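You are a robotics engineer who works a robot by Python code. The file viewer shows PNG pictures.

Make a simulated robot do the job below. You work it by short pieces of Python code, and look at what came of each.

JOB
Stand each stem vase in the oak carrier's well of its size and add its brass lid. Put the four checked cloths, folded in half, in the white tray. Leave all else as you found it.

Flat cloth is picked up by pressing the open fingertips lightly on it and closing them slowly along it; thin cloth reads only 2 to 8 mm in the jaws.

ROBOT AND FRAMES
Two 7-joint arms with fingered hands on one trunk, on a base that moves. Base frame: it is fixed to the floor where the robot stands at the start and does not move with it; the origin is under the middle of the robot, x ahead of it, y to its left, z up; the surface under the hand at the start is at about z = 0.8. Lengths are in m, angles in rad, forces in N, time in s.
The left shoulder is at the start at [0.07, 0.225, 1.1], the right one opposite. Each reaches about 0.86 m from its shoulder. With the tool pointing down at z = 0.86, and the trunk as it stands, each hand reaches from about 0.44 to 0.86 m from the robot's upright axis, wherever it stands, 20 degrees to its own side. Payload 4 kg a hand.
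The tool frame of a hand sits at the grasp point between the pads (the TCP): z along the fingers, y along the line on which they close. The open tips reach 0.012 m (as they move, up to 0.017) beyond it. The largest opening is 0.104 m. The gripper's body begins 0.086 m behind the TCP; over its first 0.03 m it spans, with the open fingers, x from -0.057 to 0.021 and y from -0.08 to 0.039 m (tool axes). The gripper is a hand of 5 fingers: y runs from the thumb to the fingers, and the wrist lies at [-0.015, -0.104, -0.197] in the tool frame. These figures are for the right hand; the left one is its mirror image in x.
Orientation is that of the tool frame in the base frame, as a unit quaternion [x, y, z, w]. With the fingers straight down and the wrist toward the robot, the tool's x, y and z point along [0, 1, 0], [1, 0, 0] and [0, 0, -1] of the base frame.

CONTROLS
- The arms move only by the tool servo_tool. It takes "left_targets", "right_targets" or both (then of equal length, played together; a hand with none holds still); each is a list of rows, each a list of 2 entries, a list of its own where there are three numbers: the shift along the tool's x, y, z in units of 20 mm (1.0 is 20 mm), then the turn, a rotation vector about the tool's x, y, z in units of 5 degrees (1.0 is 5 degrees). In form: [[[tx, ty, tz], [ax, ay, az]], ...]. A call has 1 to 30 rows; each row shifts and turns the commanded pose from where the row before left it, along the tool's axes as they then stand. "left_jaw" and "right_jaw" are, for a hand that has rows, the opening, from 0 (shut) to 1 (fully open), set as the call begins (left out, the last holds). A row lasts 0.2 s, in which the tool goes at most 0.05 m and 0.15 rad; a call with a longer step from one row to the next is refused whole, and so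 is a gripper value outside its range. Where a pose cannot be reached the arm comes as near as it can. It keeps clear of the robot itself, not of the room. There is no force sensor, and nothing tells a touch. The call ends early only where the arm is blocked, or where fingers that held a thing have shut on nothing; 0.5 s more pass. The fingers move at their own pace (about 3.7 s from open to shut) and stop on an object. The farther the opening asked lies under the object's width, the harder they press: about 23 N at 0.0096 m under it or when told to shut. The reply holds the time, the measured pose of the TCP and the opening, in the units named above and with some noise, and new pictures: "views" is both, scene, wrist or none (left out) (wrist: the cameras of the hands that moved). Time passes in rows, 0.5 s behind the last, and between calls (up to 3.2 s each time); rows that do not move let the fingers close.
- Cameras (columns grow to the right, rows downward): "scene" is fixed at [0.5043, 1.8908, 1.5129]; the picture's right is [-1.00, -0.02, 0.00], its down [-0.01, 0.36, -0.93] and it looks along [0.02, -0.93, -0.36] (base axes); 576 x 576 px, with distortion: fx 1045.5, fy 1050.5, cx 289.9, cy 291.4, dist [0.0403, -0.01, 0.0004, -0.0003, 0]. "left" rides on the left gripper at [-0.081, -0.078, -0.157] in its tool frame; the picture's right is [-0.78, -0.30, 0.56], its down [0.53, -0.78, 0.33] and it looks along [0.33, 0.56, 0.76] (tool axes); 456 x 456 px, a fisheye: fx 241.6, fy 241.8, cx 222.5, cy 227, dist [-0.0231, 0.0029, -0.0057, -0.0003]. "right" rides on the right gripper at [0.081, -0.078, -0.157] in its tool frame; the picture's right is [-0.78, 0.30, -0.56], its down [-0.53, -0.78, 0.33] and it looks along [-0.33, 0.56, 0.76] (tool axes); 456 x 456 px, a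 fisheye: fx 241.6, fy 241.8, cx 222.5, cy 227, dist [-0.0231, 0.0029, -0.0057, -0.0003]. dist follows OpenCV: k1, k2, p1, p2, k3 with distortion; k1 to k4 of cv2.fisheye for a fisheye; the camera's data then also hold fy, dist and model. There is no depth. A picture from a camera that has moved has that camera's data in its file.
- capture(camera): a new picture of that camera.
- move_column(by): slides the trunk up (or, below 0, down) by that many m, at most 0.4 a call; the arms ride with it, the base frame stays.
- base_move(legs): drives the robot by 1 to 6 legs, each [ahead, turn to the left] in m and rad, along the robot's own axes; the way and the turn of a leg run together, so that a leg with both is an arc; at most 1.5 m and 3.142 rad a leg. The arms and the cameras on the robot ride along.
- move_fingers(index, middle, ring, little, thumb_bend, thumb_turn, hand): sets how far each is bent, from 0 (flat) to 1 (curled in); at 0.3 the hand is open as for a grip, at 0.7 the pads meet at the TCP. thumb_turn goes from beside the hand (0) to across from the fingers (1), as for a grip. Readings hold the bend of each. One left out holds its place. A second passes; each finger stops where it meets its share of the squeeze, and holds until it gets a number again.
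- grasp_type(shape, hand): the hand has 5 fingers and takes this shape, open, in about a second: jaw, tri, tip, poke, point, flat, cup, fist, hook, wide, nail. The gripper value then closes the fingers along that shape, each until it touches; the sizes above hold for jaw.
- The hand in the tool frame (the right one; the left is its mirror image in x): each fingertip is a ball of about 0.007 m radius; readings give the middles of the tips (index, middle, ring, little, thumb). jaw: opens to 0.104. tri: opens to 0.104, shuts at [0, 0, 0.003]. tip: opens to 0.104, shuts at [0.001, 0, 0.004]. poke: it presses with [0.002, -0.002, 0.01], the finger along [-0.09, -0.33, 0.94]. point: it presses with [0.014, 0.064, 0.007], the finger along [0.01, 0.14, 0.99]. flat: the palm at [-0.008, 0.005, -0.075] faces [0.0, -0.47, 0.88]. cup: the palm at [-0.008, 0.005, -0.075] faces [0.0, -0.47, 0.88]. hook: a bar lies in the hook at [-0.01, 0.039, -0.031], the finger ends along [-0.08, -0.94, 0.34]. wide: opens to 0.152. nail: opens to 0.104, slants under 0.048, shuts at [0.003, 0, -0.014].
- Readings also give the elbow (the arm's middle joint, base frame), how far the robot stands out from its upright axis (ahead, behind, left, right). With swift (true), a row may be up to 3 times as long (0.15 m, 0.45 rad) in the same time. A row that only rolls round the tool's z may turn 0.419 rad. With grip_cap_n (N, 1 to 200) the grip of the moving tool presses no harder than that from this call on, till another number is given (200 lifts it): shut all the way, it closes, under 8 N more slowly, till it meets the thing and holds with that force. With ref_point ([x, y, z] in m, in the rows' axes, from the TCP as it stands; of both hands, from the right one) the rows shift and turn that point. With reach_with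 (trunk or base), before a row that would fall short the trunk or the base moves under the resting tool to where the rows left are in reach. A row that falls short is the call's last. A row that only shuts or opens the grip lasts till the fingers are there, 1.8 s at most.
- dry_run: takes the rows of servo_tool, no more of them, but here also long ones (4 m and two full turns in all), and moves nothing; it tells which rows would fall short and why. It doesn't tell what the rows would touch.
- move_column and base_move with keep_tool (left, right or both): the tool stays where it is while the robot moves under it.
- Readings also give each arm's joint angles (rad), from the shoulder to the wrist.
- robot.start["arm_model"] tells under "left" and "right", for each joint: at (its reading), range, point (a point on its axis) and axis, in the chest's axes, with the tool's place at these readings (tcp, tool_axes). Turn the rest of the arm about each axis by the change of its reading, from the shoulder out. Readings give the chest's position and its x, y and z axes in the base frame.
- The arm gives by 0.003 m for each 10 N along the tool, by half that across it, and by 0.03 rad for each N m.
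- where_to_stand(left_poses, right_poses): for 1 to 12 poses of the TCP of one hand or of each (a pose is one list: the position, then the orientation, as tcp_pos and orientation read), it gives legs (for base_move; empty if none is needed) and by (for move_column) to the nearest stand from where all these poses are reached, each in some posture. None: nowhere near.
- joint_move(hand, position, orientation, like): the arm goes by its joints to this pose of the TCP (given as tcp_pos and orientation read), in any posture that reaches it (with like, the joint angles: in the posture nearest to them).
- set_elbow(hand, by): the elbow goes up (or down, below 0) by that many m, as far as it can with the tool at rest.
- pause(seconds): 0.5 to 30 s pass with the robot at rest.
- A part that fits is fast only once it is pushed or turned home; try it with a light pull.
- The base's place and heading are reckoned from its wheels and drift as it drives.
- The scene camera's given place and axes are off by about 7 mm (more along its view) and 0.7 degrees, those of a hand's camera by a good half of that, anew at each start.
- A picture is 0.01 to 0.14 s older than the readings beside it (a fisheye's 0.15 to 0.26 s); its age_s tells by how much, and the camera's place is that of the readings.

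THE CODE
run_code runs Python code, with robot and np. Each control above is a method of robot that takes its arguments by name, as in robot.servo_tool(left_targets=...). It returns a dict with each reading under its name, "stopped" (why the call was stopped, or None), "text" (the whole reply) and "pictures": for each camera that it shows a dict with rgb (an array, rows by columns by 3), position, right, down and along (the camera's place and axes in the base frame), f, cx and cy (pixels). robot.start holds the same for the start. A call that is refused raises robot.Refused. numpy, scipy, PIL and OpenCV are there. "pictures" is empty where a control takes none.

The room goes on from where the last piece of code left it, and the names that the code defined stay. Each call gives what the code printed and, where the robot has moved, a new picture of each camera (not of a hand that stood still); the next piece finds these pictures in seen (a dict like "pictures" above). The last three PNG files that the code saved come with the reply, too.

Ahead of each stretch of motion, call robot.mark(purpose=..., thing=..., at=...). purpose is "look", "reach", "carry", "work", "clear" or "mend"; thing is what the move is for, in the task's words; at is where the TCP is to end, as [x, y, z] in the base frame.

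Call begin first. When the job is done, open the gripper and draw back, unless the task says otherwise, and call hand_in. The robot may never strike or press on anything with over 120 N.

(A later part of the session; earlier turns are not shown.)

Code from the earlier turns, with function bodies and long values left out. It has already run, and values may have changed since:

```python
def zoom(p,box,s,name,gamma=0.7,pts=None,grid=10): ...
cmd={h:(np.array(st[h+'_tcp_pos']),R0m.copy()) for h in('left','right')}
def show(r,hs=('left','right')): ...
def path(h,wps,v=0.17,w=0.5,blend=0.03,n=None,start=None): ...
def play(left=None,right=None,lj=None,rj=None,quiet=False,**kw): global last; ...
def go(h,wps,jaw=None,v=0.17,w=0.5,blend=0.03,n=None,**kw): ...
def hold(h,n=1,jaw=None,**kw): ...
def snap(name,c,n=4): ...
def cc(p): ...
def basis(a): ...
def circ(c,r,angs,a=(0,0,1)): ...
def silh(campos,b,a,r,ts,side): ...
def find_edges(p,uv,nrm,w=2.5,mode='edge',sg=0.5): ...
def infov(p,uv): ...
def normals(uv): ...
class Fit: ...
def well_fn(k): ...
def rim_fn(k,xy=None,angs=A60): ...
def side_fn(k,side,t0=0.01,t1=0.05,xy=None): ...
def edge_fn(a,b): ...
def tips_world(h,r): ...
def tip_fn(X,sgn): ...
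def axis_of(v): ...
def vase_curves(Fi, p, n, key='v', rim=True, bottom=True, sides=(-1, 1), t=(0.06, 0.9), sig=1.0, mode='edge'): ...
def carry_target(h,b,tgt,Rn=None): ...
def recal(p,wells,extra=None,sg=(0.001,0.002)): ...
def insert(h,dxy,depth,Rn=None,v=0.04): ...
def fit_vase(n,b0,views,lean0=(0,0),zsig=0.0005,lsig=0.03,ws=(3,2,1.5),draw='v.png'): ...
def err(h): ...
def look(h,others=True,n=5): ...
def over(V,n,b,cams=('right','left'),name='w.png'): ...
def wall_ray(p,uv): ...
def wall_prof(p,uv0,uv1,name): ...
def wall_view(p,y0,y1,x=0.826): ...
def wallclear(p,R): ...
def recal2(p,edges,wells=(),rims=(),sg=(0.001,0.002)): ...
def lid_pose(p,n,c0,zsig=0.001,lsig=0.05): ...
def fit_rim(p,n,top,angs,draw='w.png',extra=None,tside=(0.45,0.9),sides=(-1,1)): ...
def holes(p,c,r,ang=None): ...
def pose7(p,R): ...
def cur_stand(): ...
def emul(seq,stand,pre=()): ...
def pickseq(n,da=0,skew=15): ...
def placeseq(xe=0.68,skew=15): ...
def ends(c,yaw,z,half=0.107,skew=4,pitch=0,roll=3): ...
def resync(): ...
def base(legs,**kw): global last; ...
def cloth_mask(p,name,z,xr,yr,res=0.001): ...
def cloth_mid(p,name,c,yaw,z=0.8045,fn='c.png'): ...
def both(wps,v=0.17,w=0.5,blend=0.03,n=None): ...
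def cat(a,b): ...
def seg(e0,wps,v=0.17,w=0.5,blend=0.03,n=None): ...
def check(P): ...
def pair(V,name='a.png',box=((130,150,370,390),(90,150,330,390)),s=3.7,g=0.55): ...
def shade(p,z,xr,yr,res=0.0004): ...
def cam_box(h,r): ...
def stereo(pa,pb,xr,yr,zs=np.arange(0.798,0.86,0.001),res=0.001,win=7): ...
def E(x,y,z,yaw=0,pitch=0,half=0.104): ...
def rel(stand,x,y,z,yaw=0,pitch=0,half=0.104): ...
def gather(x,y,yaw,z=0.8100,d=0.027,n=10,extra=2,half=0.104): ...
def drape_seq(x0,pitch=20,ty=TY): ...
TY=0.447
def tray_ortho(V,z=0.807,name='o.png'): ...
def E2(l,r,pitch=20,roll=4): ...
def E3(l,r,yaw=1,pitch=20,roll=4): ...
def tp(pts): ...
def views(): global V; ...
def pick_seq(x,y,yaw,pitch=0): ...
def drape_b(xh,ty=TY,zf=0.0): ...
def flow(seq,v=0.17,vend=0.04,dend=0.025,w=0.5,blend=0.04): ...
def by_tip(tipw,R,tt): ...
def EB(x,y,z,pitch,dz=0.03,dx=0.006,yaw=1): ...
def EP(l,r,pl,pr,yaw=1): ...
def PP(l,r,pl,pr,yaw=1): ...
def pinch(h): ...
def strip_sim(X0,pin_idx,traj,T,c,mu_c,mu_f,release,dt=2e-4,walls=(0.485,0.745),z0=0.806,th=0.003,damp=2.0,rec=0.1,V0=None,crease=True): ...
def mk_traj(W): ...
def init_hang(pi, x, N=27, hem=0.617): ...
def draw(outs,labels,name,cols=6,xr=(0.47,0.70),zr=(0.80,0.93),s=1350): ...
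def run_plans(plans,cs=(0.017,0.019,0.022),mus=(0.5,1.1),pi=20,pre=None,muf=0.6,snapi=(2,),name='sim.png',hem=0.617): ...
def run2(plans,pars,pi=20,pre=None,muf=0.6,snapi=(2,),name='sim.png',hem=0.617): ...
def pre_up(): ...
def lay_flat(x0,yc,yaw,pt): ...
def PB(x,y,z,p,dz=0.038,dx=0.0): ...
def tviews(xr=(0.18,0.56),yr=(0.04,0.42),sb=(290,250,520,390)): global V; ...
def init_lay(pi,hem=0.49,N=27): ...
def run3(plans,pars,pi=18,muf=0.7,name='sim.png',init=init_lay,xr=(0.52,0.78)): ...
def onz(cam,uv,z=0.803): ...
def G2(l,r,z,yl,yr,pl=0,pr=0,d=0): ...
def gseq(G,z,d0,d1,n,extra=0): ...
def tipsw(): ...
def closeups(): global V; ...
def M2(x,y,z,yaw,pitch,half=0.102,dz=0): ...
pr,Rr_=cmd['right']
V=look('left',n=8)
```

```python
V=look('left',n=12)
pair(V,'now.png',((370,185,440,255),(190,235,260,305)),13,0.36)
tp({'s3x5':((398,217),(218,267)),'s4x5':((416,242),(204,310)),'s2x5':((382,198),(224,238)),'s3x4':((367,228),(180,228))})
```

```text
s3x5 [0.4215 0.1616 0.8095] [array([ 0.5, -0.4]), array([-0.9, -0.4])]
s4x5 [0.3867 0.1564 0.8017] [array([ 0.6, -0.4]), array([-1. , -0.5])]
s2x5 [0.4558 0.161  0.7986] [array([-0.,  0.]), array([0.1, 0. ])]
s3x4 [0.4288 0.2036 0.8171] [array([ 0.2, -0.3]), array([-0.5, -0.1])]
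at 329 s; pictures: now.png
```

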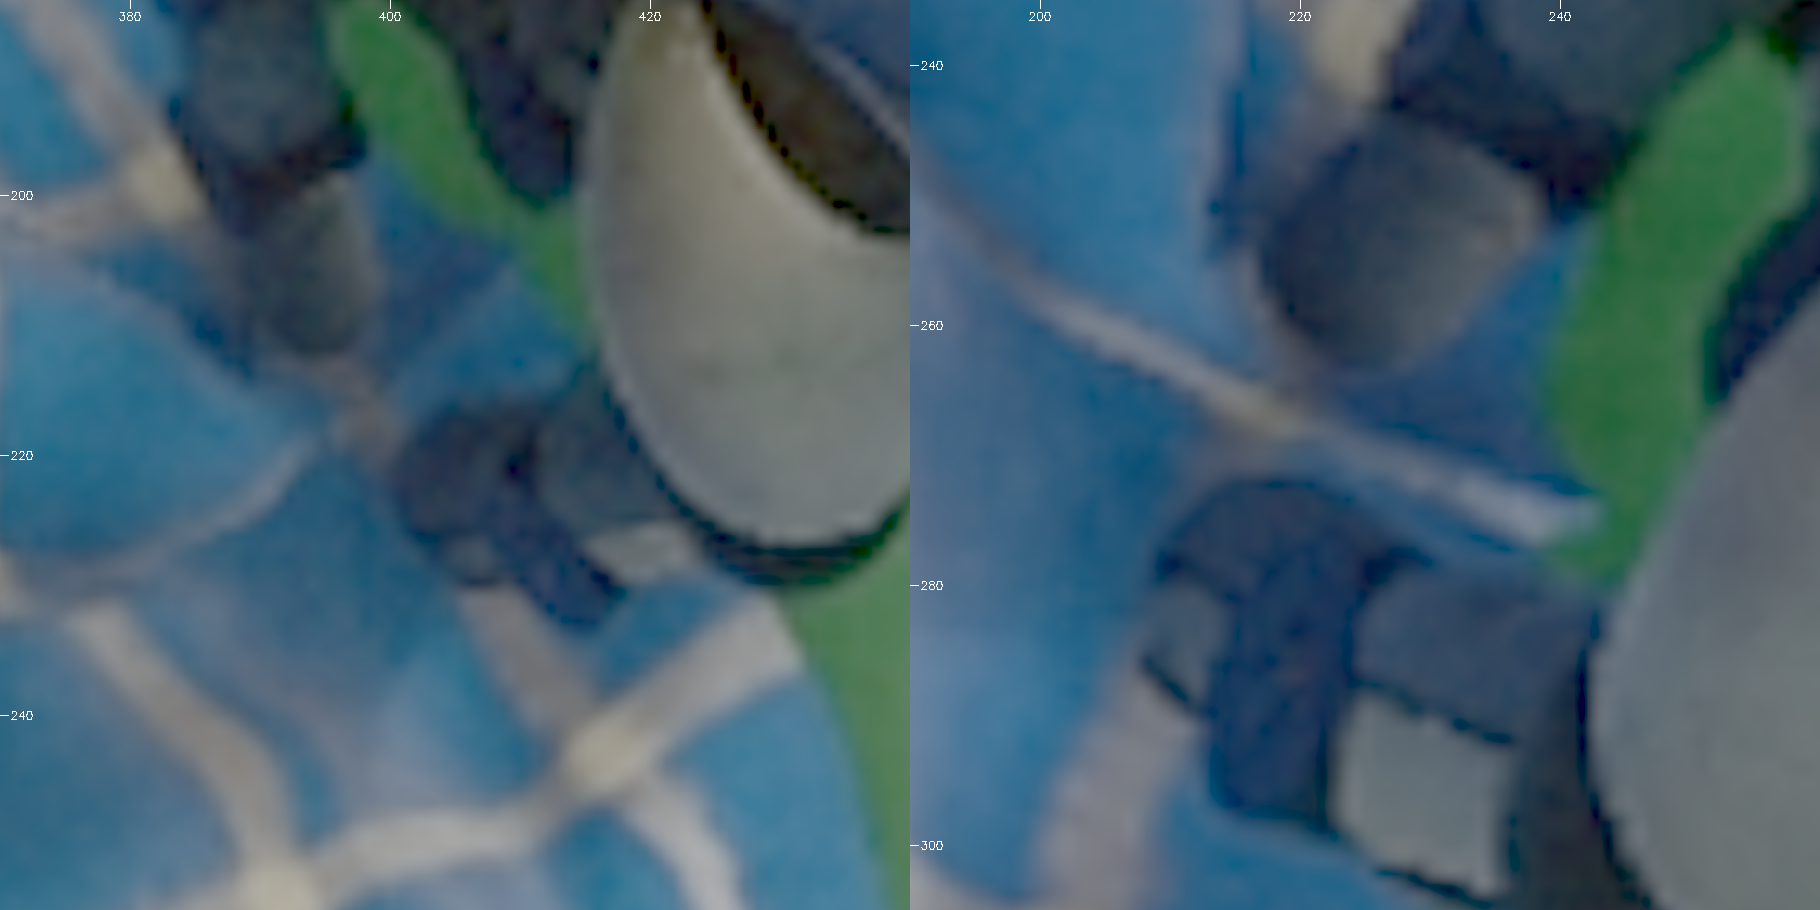

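```python
pr,Rr_=cmd['right'];pl,Rl=cmd['left']
play(right=[(pr+[0,0,-0.0004],Rr_)]*6,left=[(pl+[0,-0.0005*i,-0.0012*i],Rl) for i in(1,2,3,4,5,5)],rj=0,grip_cap_n=20)
V=look('left',n=10)
pair(V,'now.png',((340,160,456,276),(160,200,276,316)),8,0.38);tipsw()
```

```text
t 330.1 stopped None chest [0.0543, 0.0225, 1.1035]
left tcp [0.427  0.3345 0.9023] err mm [-0.1 -0.5  1.1] rot err deg [0.11 0.04 0.05] gap 0.0087 bend [0.71, 1.0, 1.0, 1.0, 0.68, 1.0]
   tips [[-0.0025, 0.0072, 0.0021], [0.0081, -0.0017, -0.058], [0.0258, -0.0048, -0.0658], [0.0368, -0.0051, -0.0703], [-0.0003, -0.0074, 0.0006]] elbow [0.105, 0.568, 1.181]
right tcp [0.4237 0.1573 0.8119] err mm [ 0.2 -0.7  1.5] rot err deg [ 0.21 -0.18 -0.  ] gap 0.0071 bend [0.71, 1.0, 1.0, 1.0, 0.67, 1.0]
   tips [[0.0024, 0.0049, 0.0022], [-0.0081, -0.0023, -0.0593], [-0.0249, -0.0054, -0.0651], [-0.0372, -0.0043, -0.0689], [0.0012, -0.0095, 0.0021]] elbow [0.527, -0.063, 1.138]
left index [0.4342 0.332  0.9004] thumb [0.4196 0.334  0.9017]
right index [0.4285 0.16   0.81  ] thumb [0.4142 0.1583 0.8097]
at 330 s; pictures: scene, right, left, now.png
```

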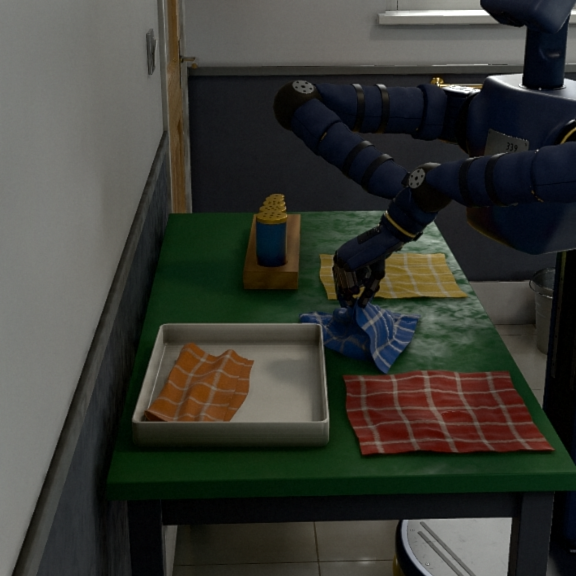

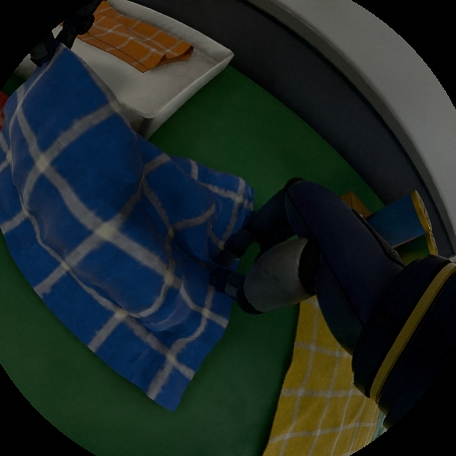

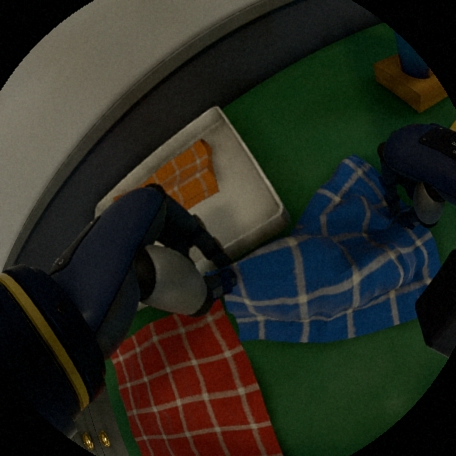

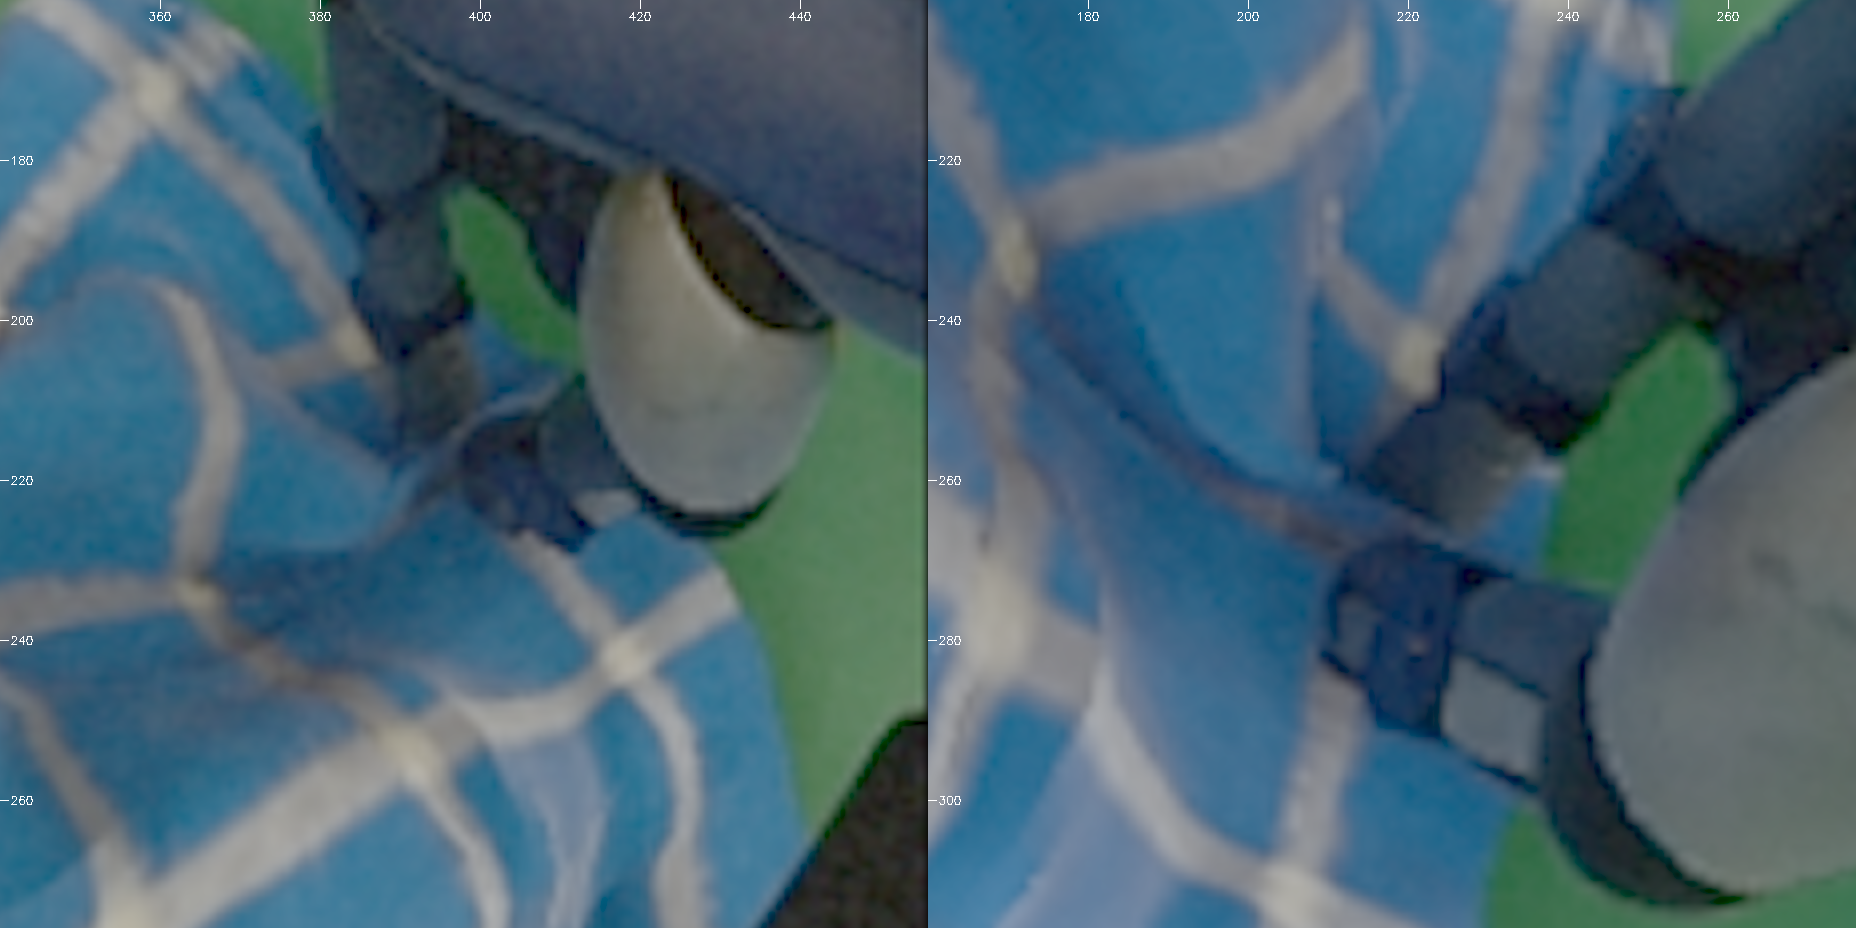

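```python
robot.mark(purpose='carry',thing='blue checked cloth',at=[0.62,0.447,0.835])
seq=[PP((0.427,0.347,0.906),(0.4215,0.159,0.85),0,0.7,1.5),PP((0.427,0.360,0.93),(0.423,0.162,0.915),1,1,1.5),M2(0.435,0.29,0.985,1,4,half=0.0995)]
P=flow(seq,v=0.11,vend=0.05,blend=0.03);print(len(P['left']))
if check(P): play(**P)
V=look('left',n=5)
pair(V,'now.png',((170,100,456,400),(0,100,286,400)),3.2,0.45);zoom(V['scene'],(270,170,470,390),5,'sc.png',0.5,grid=20);
```

```text
10
t 332.5 stopped None chest [0.054, 0.0228, 1.1036]
left tcp [0.4333 0.3911 0.9874] err mm [0.  0.1 1.1] rot err deg [-0.08  0.14 -0.14] gap 0.0085 bend [0.71, 1.0, 1.0, 1.0, 0.68, 1.0]
   tips [[-0.0025, 0.0072, 0.0021], [0.0081, -0.0017, -0.058], [0.0258, -0.0048, -0.0658], [0.0368, -0.0051, -0.0703], [-0.0003, -0.0074, 0.0006]] elbow [0.048, 0.574, 1.194]
right tcp [0.4379 0.1876 0.9877] err mm [-1.  -1.   0.5] rot err deg [ 0.02 -0.09  0.07] gap 0.006 bend [0.71, 1.0, 1.0, 1.0, 0.67, 1.0]
   tips [[0.0014, 0.0049, 0.0025], [-0.0081, -0.0023, -0.0593], [-0.0249, -0.0054, -0.0651], [-0.0372, -0.0043, -0.0689], [0.0012, -0.0095, 0.0021]] elbow [0.499, -0.087, 1.2511]
at 334 s; pictures: scene, right, left, now.png, sc.png
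```

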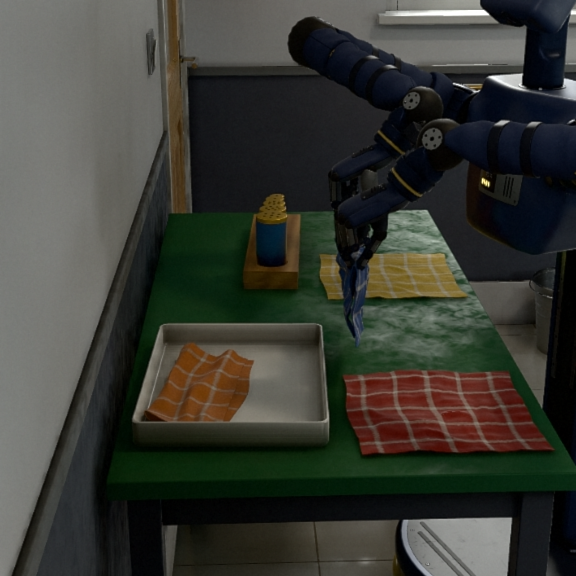

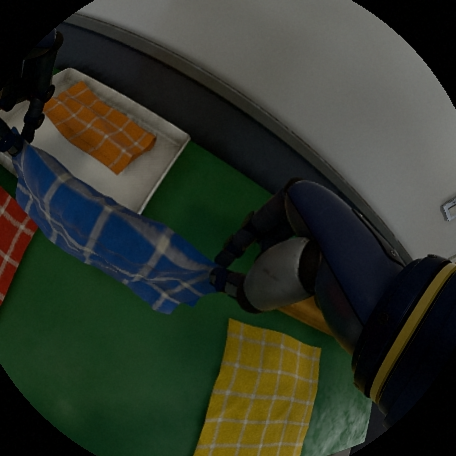

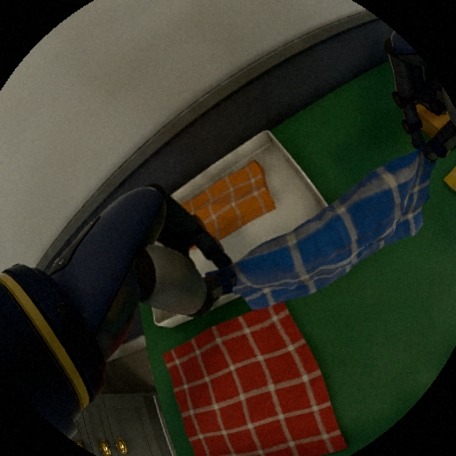

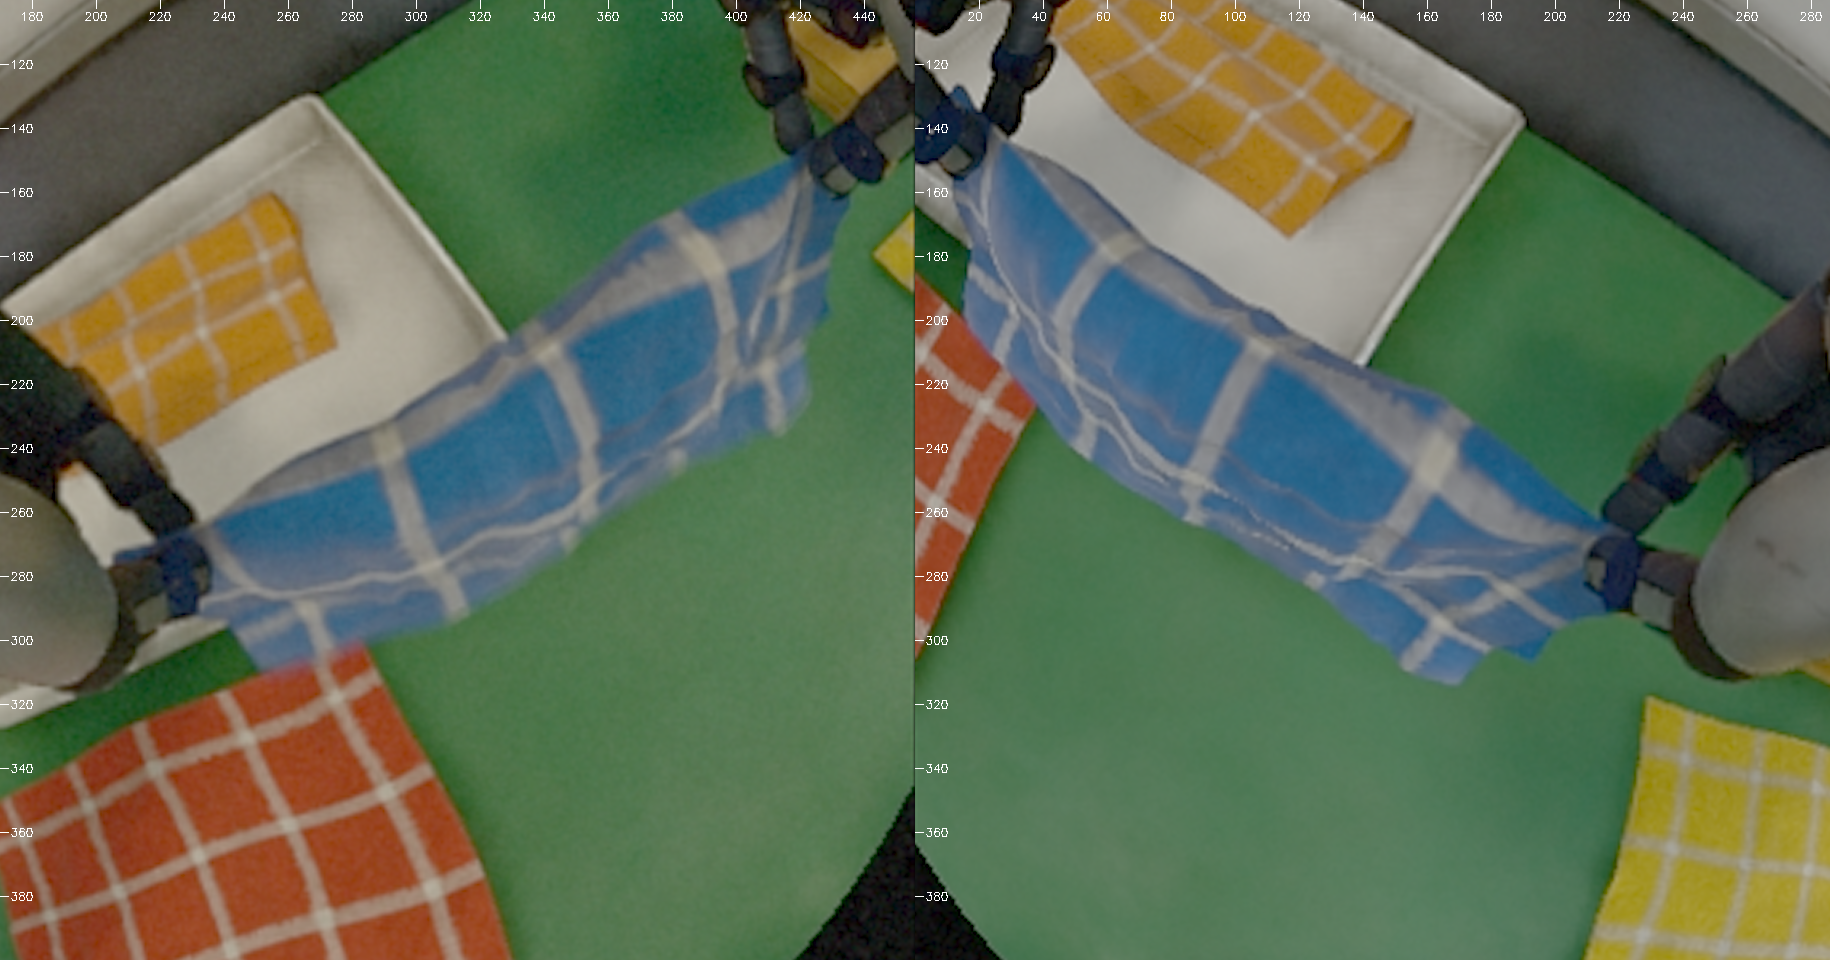

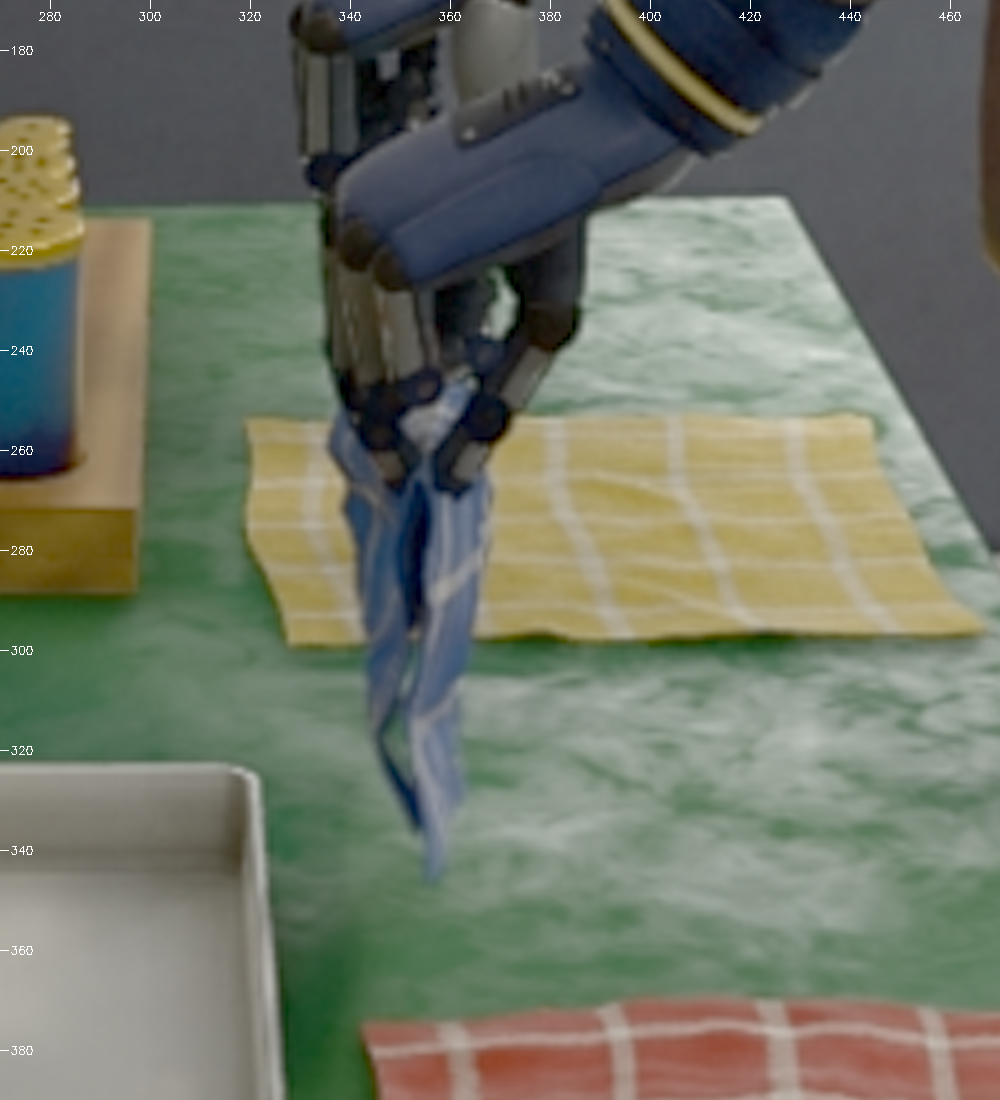

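```python
def init_mid(x,z,N=27):
    l=0.263/(N-1);P=np.zeros((N,2));P[13]=[x,z]
    for k in range(1,14):
        P[13-k]=[x-0.002-0.003*np.sin(min(k,12)/12*np.pi),z-k*l];P[13+k]=[x+0.002+0.003*np.sin(min(k,12)/12*np.pi),z-k*l]
    return P
def run4(plans,pars,muf=0.6,name='sim.png',xr=(0.47,0.68),v=0.09):
    W=[];lab=[];C=[];MU=[];X0=[];REL=[];FR=[];TS=[]
    for nm,pl in plans.items():
        for c,mu,fr in pars:
            P0=init_mid(*pl[0]);p=P0[13];w=[(0,*p),(0.4,*p)];ts=[]
            for q in pl[1:]:
                w.append((w[-1][0]+np.hypot(q[0]-w[-1][1],q[1]-w[-1][2])/v+1e-3,*q));ts.append(w[-1][0])
            REL.append(w[-1][0]+0.5);TS.append([ts[2]+0.1,REL[-1]-0.1]);w.append((11,*w[-1][1:]))
            W.append(w);lab.append('%s c%.0f mu%.1f fr%.2f'%(nm,c*1000,mu,fr));C.append(c);MU.append(mu);X0.append(P0);FR.append(fr)
    o=strip_sim(np.array(X0),np.full(len(W),13),mk_traj(W),max(REL)+0.9,np.array(C),np.array(MU),muf,np.array(REL),rec=0.05,fr=np.array(FR))
    TS=np.array(TS);outs=[np.array([o[int(TS[k,j]/0.05),k] for k in range(len(W))]) for j in range(TS.shape[1])]+[o[-1]]
    draw(outs,lab,name,cols=len(pars),xr=xr,s=2000)
    for k in range(len(W)): print(lab[k],'ends %.3f %.3f fold %.3f top %.3f'%(o[-1][k,0,0],o[-1][k,-1,0],o[-1][k,:,0].max(),o[-1][k,:,1].max()))
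plans={'A':[(0.497,0.985),(0.498,0.948),(0.515,0.934),(0.545,0.917),(0.58,0.89),(0.607,0.86),(0.628,0.828)],
'B':[(0.497,0.985),(0.500,0.948),(0.515,0.925),(0.545,0.902),(0.58,0.875),(0.607,0.85),(0.626,0.828)],
'C':[(0.493,0.985),(0.494,0.945),(0.52,0.93),(0.55,0.91),(0.585,0.88),(0.612,0.855),(0.624,0.84)]}
run4(plans,[(0.013,1.0,0),(0.018,1.0,0.1),(0.022,1.0,0.05),(0.026,0.6,0.1)])
```

```text
A c13 mu1.0 fr0.00 ends 0.503 0.510 fold 0.633 top 0.817
A c18 mu1.0 fr0.10 ends 0.501 0.511 fold 0.632 top 0.822
A c22 mu1.0 fr0.05 ends 0.501 0.512 fold 0.631 top 0.825
A c26 mu0.6 fr0.10 ends 0.500 0.510 fold 0.629 top 0.829
B c13 mu1.0 fr0.00 ends 0.500 0.507 fold 0.630 top 0.817
B c18 mu1.0 fr0.10 ends 0.499 0.509 fold 0.629 top 0.823
B c22 mu1.0 fr0.05 ends 0.499 0.511 fold 0.630 top 0.825
B c26 mu0.6 fr0.10 ends 0.498 0.505 fold 0.624 top 0.828
C c13 mu1.0 fr0.00 ends 0.504 0.509 fold 0.634 top 0.817
C c18 mu1.0 fr0.10 ends 0.503 0.510 fold 0.631 top 0.821
C c22 mu1.0 fr0.05 ends 0.502 0.510 fold 0.630 top 0.825
C c26 mu0.6 fr0.10 ends 0.502 0.508 fold 0.627 top 0.830
at 334 s; pictures: sim.png
```

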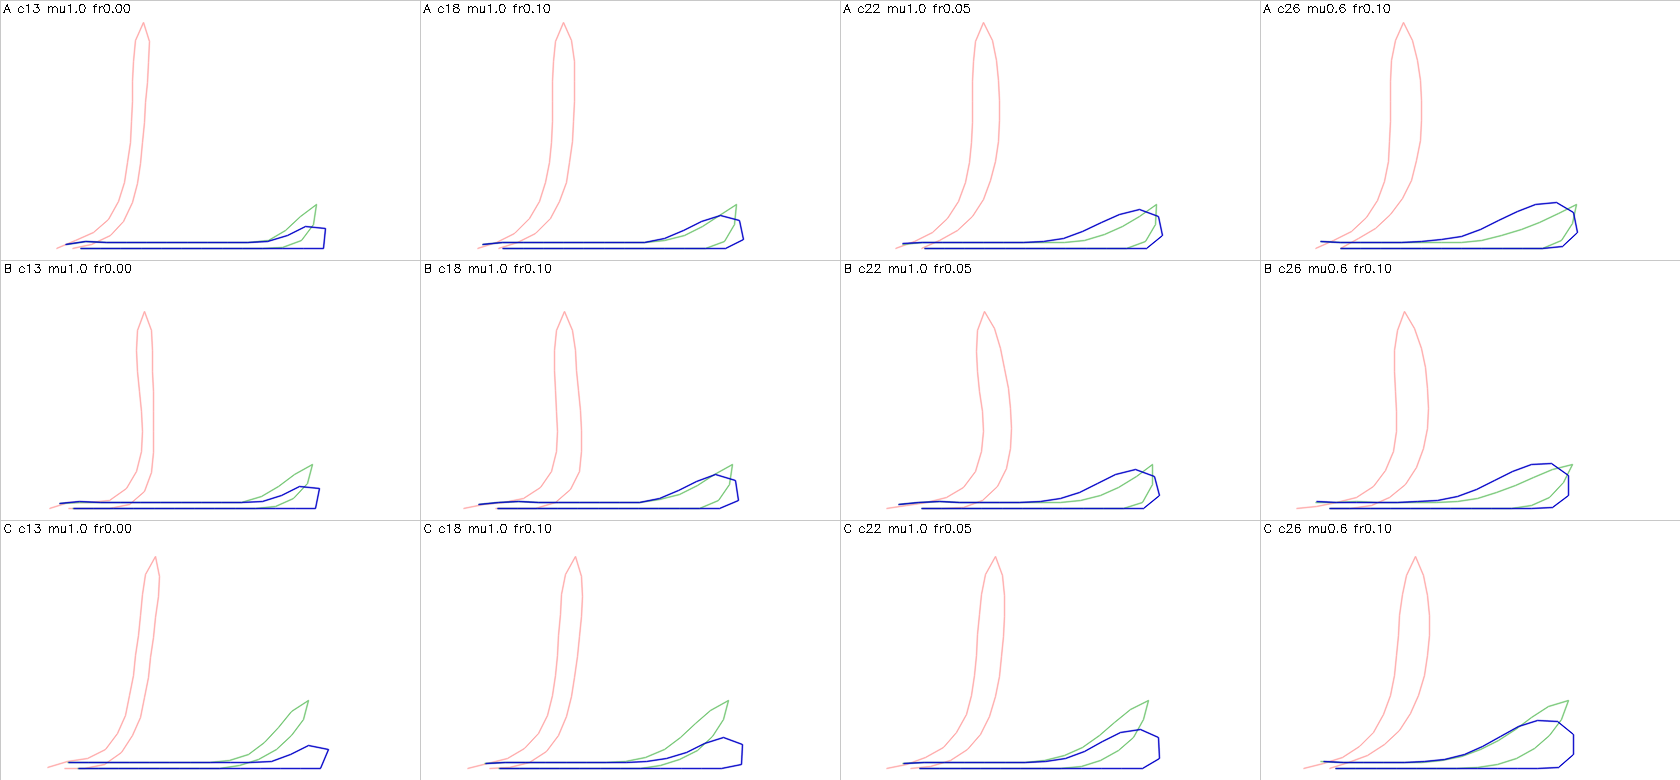

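```python
HB=0.0995
def layseq(xe,dz=0.0,sgn=1,p0=6,p1=8,half=HB,y=TY):
    pts=[(0.002,0.942),(0.019,0.927),(0.049,0.909),(0.082,0.883),(0.108,0.854),(0.124,0.829)]
    return [M2(xe+sgn*d,y,z+dz,1,p0+(p1-p0)*i/5,half) for i,(d,z) in enumerate(pts)]
LS=layseq(0.499)
seq=[M2(0.475,0.42,0.988,1,5,HB),M2(0.499,TY,0.98,1,6,HB)]+LS[:3]
print(emul(seq+LS[3:],cur_stand()))
A=flow(seq[:2],v=0.14,vend=0.05,blend=0.04)
B=seg({h:A[h][-1] for h in A},seq[2:],v=0.06,blend=0.012)
P=cat(A,B);print(len(A['left']),len(B['left']))
if check(P): play(**P)
views()
```

```text
OK
9 10
t 338.0 stopped None chest [0.0547, 0.0227, 1.1032]
left tcp [0.5472 0.5478 0.9107] err mm [ 1.  -0.2  0.4] rot err deg [-0.2   0.42 -0.06] gap 0.0085 bend [0.71, 1.0, 1.0, 1.0, 0.68, 1.0]
   tips [[-0.0025, 0.0072, 0.0021], [0.0081, -0.0017, -0.058], [0.0258, -0.0048, -0.0658], [0.0368, -0.0051, -0.0703], [-0.0003, -0.0074, 0.0006]] elbow [0.115, 0.571, 1.151]
right tcp [0.5523 0.3445 0.9111] err mm [ 0.5 -1.6 -0.4] rot err deg [ 0.33 -0.05 -0.08] gap 0.006 bend [0.71, 1.0, 1.0, 1.0, 0.67, 1.0]
   tips [[0.0014, 0.0049, 0.0025], [-0.0081, -0.0023, -0.0593], [-0.0249, -0.0054, -0.0651], [-0.0372, -0.0043, -0.0689], [0.0012, -0.0095, 0.0021]] elbow [0.497, 0.011, 1.116]
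at 338 s; pictures: scene, right, left, now.png, sc.png, o.png
```

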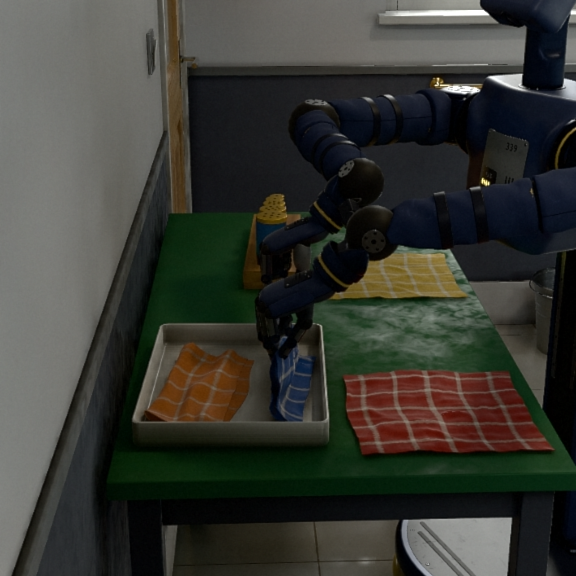

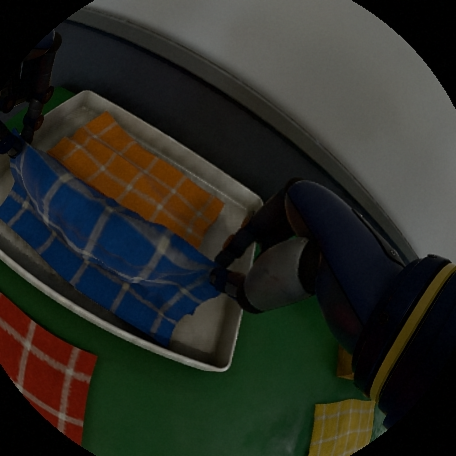

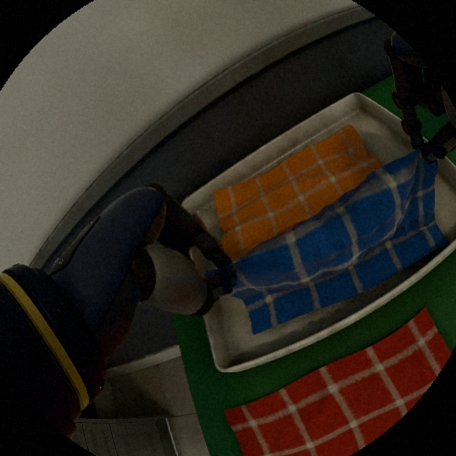

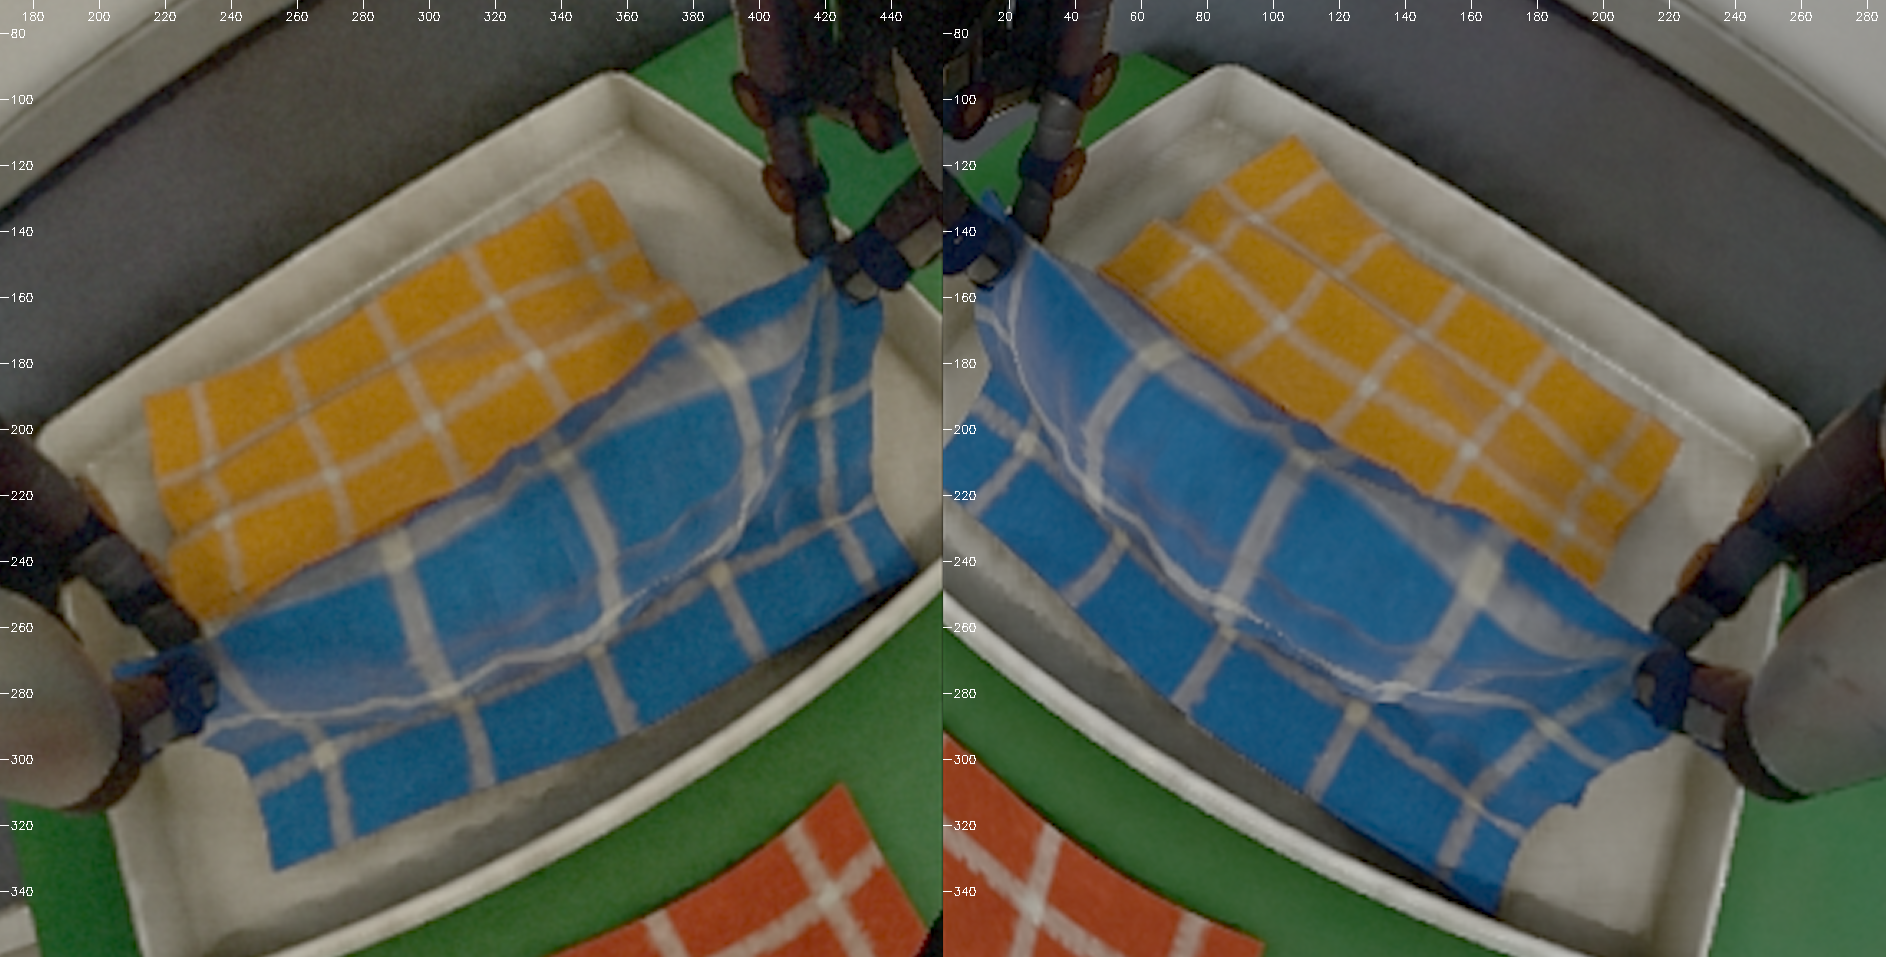

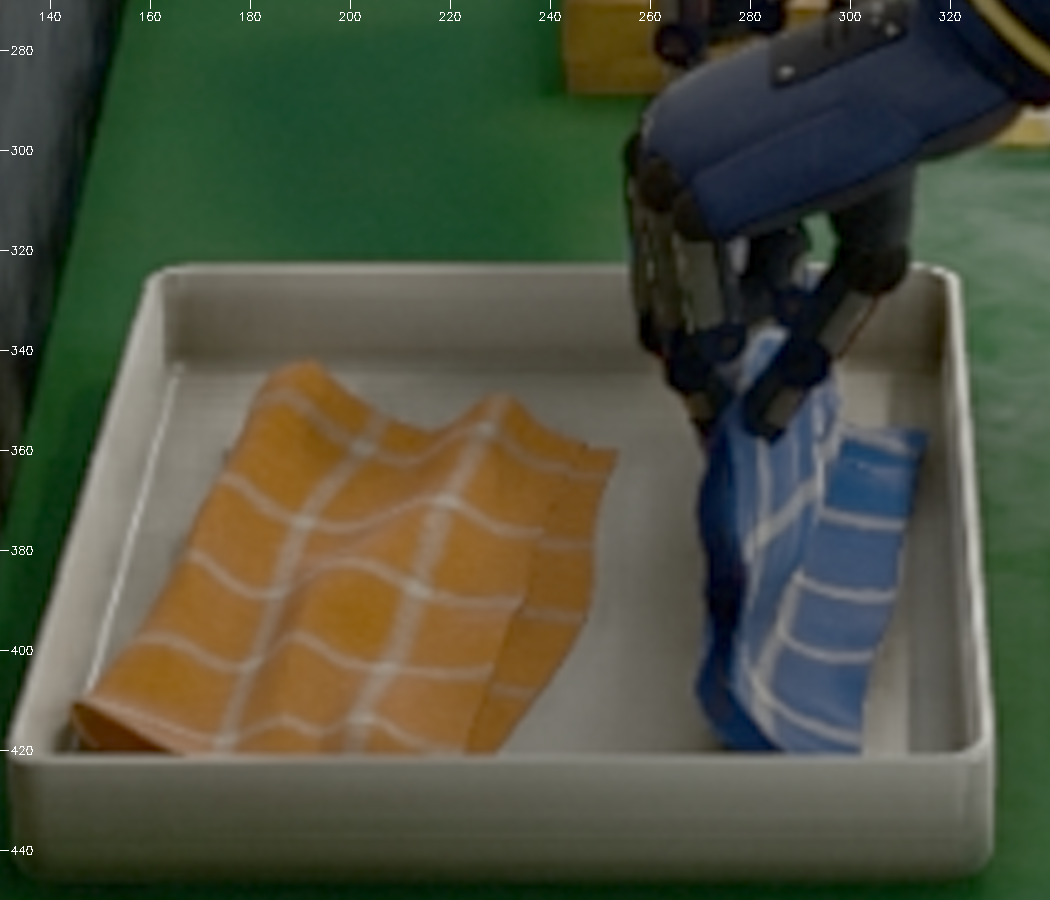

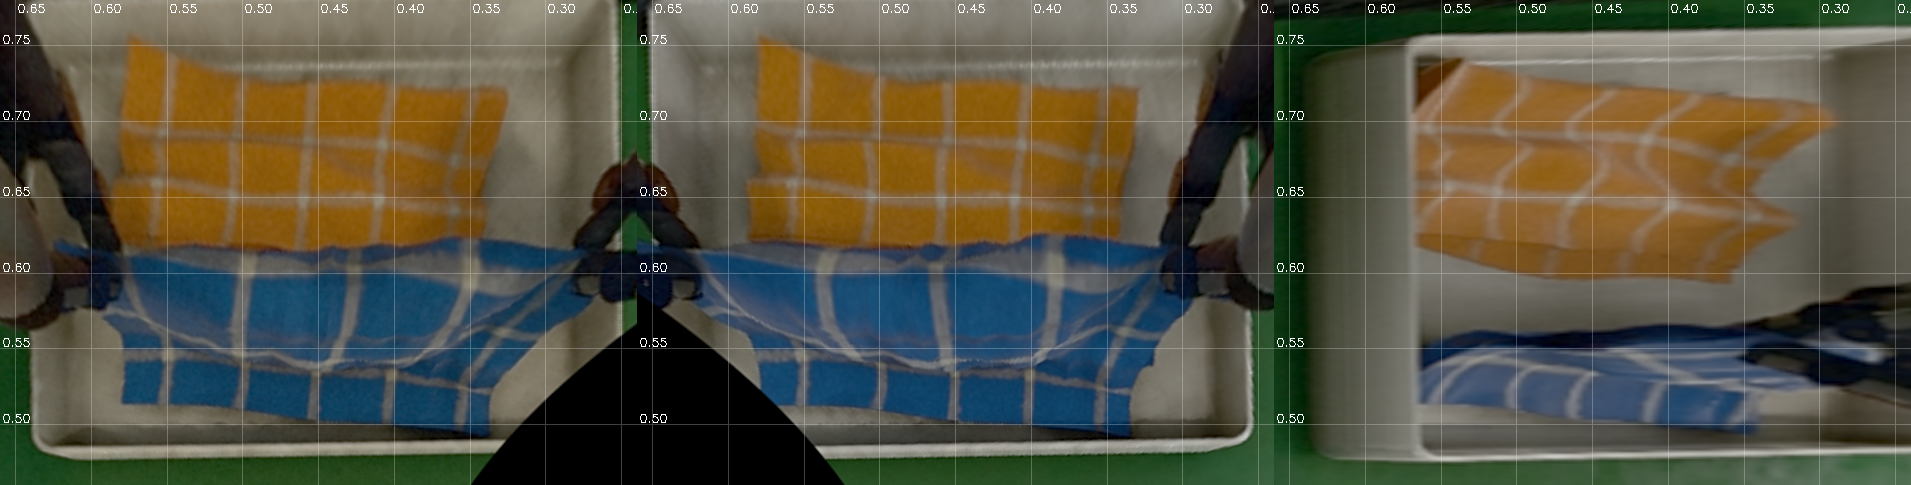

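```python
seq=[M2(0.583,TY+0.003,0.883,1,7,HB),M2(0.611,TY+0.006,0.854,1,7.5,HB),M2(0.628,TY+0.008,0.830,0.5,8,HB)]
P=flow(seq,v=0.08,vend=0.03,blend=0.015);print(len(P['left']))
if check(P): play(**P)
views()
```

```text
9
t 340.4 stopped None chest [0.0544, 0.0227, 1.1049]
left tcp [0.6271 0.5553 0.8319] err mm [ 0.1 -0.7  0.6] rot err deg [-0.03  0.32  0.25] gap 0.0085 bend [0.71, 1.0, 1.0, 1.0, 0.68, 1.0]
   tips [[-0.0025, 0.0072, 0.0021], [0.0081, -0.0017, -0.058], [0.0258, -0.0048, -0.0658], [0.0368, -0.0051, -0.0703], [-0.0003, -0.0074, 0.0006]] elbow [0.2, 0.537, 1.093]
right tcp [0.6308 0.3526 0.8328] err mm [-0.1 -1.5  0.3] rot err deg [0.02 0.03 0.04] gap 0.006 bend [0.71, 1.0, 1.0, 1.0, 0.67, 1.0]
   tips [[0.0014, 0.0049, 0.0025], [-0.0081, -0.0023, -0.0593], [-0.0249, -0.0054, -0.0651], [-0.0372, -0.0043, -0.0689], [0.0012, -0.0095, 0.0021]] elbow [0.49, 0.015, 1.051]
at 340 s; pictures: scene, right, left, now.png, sc.png, o.png
```

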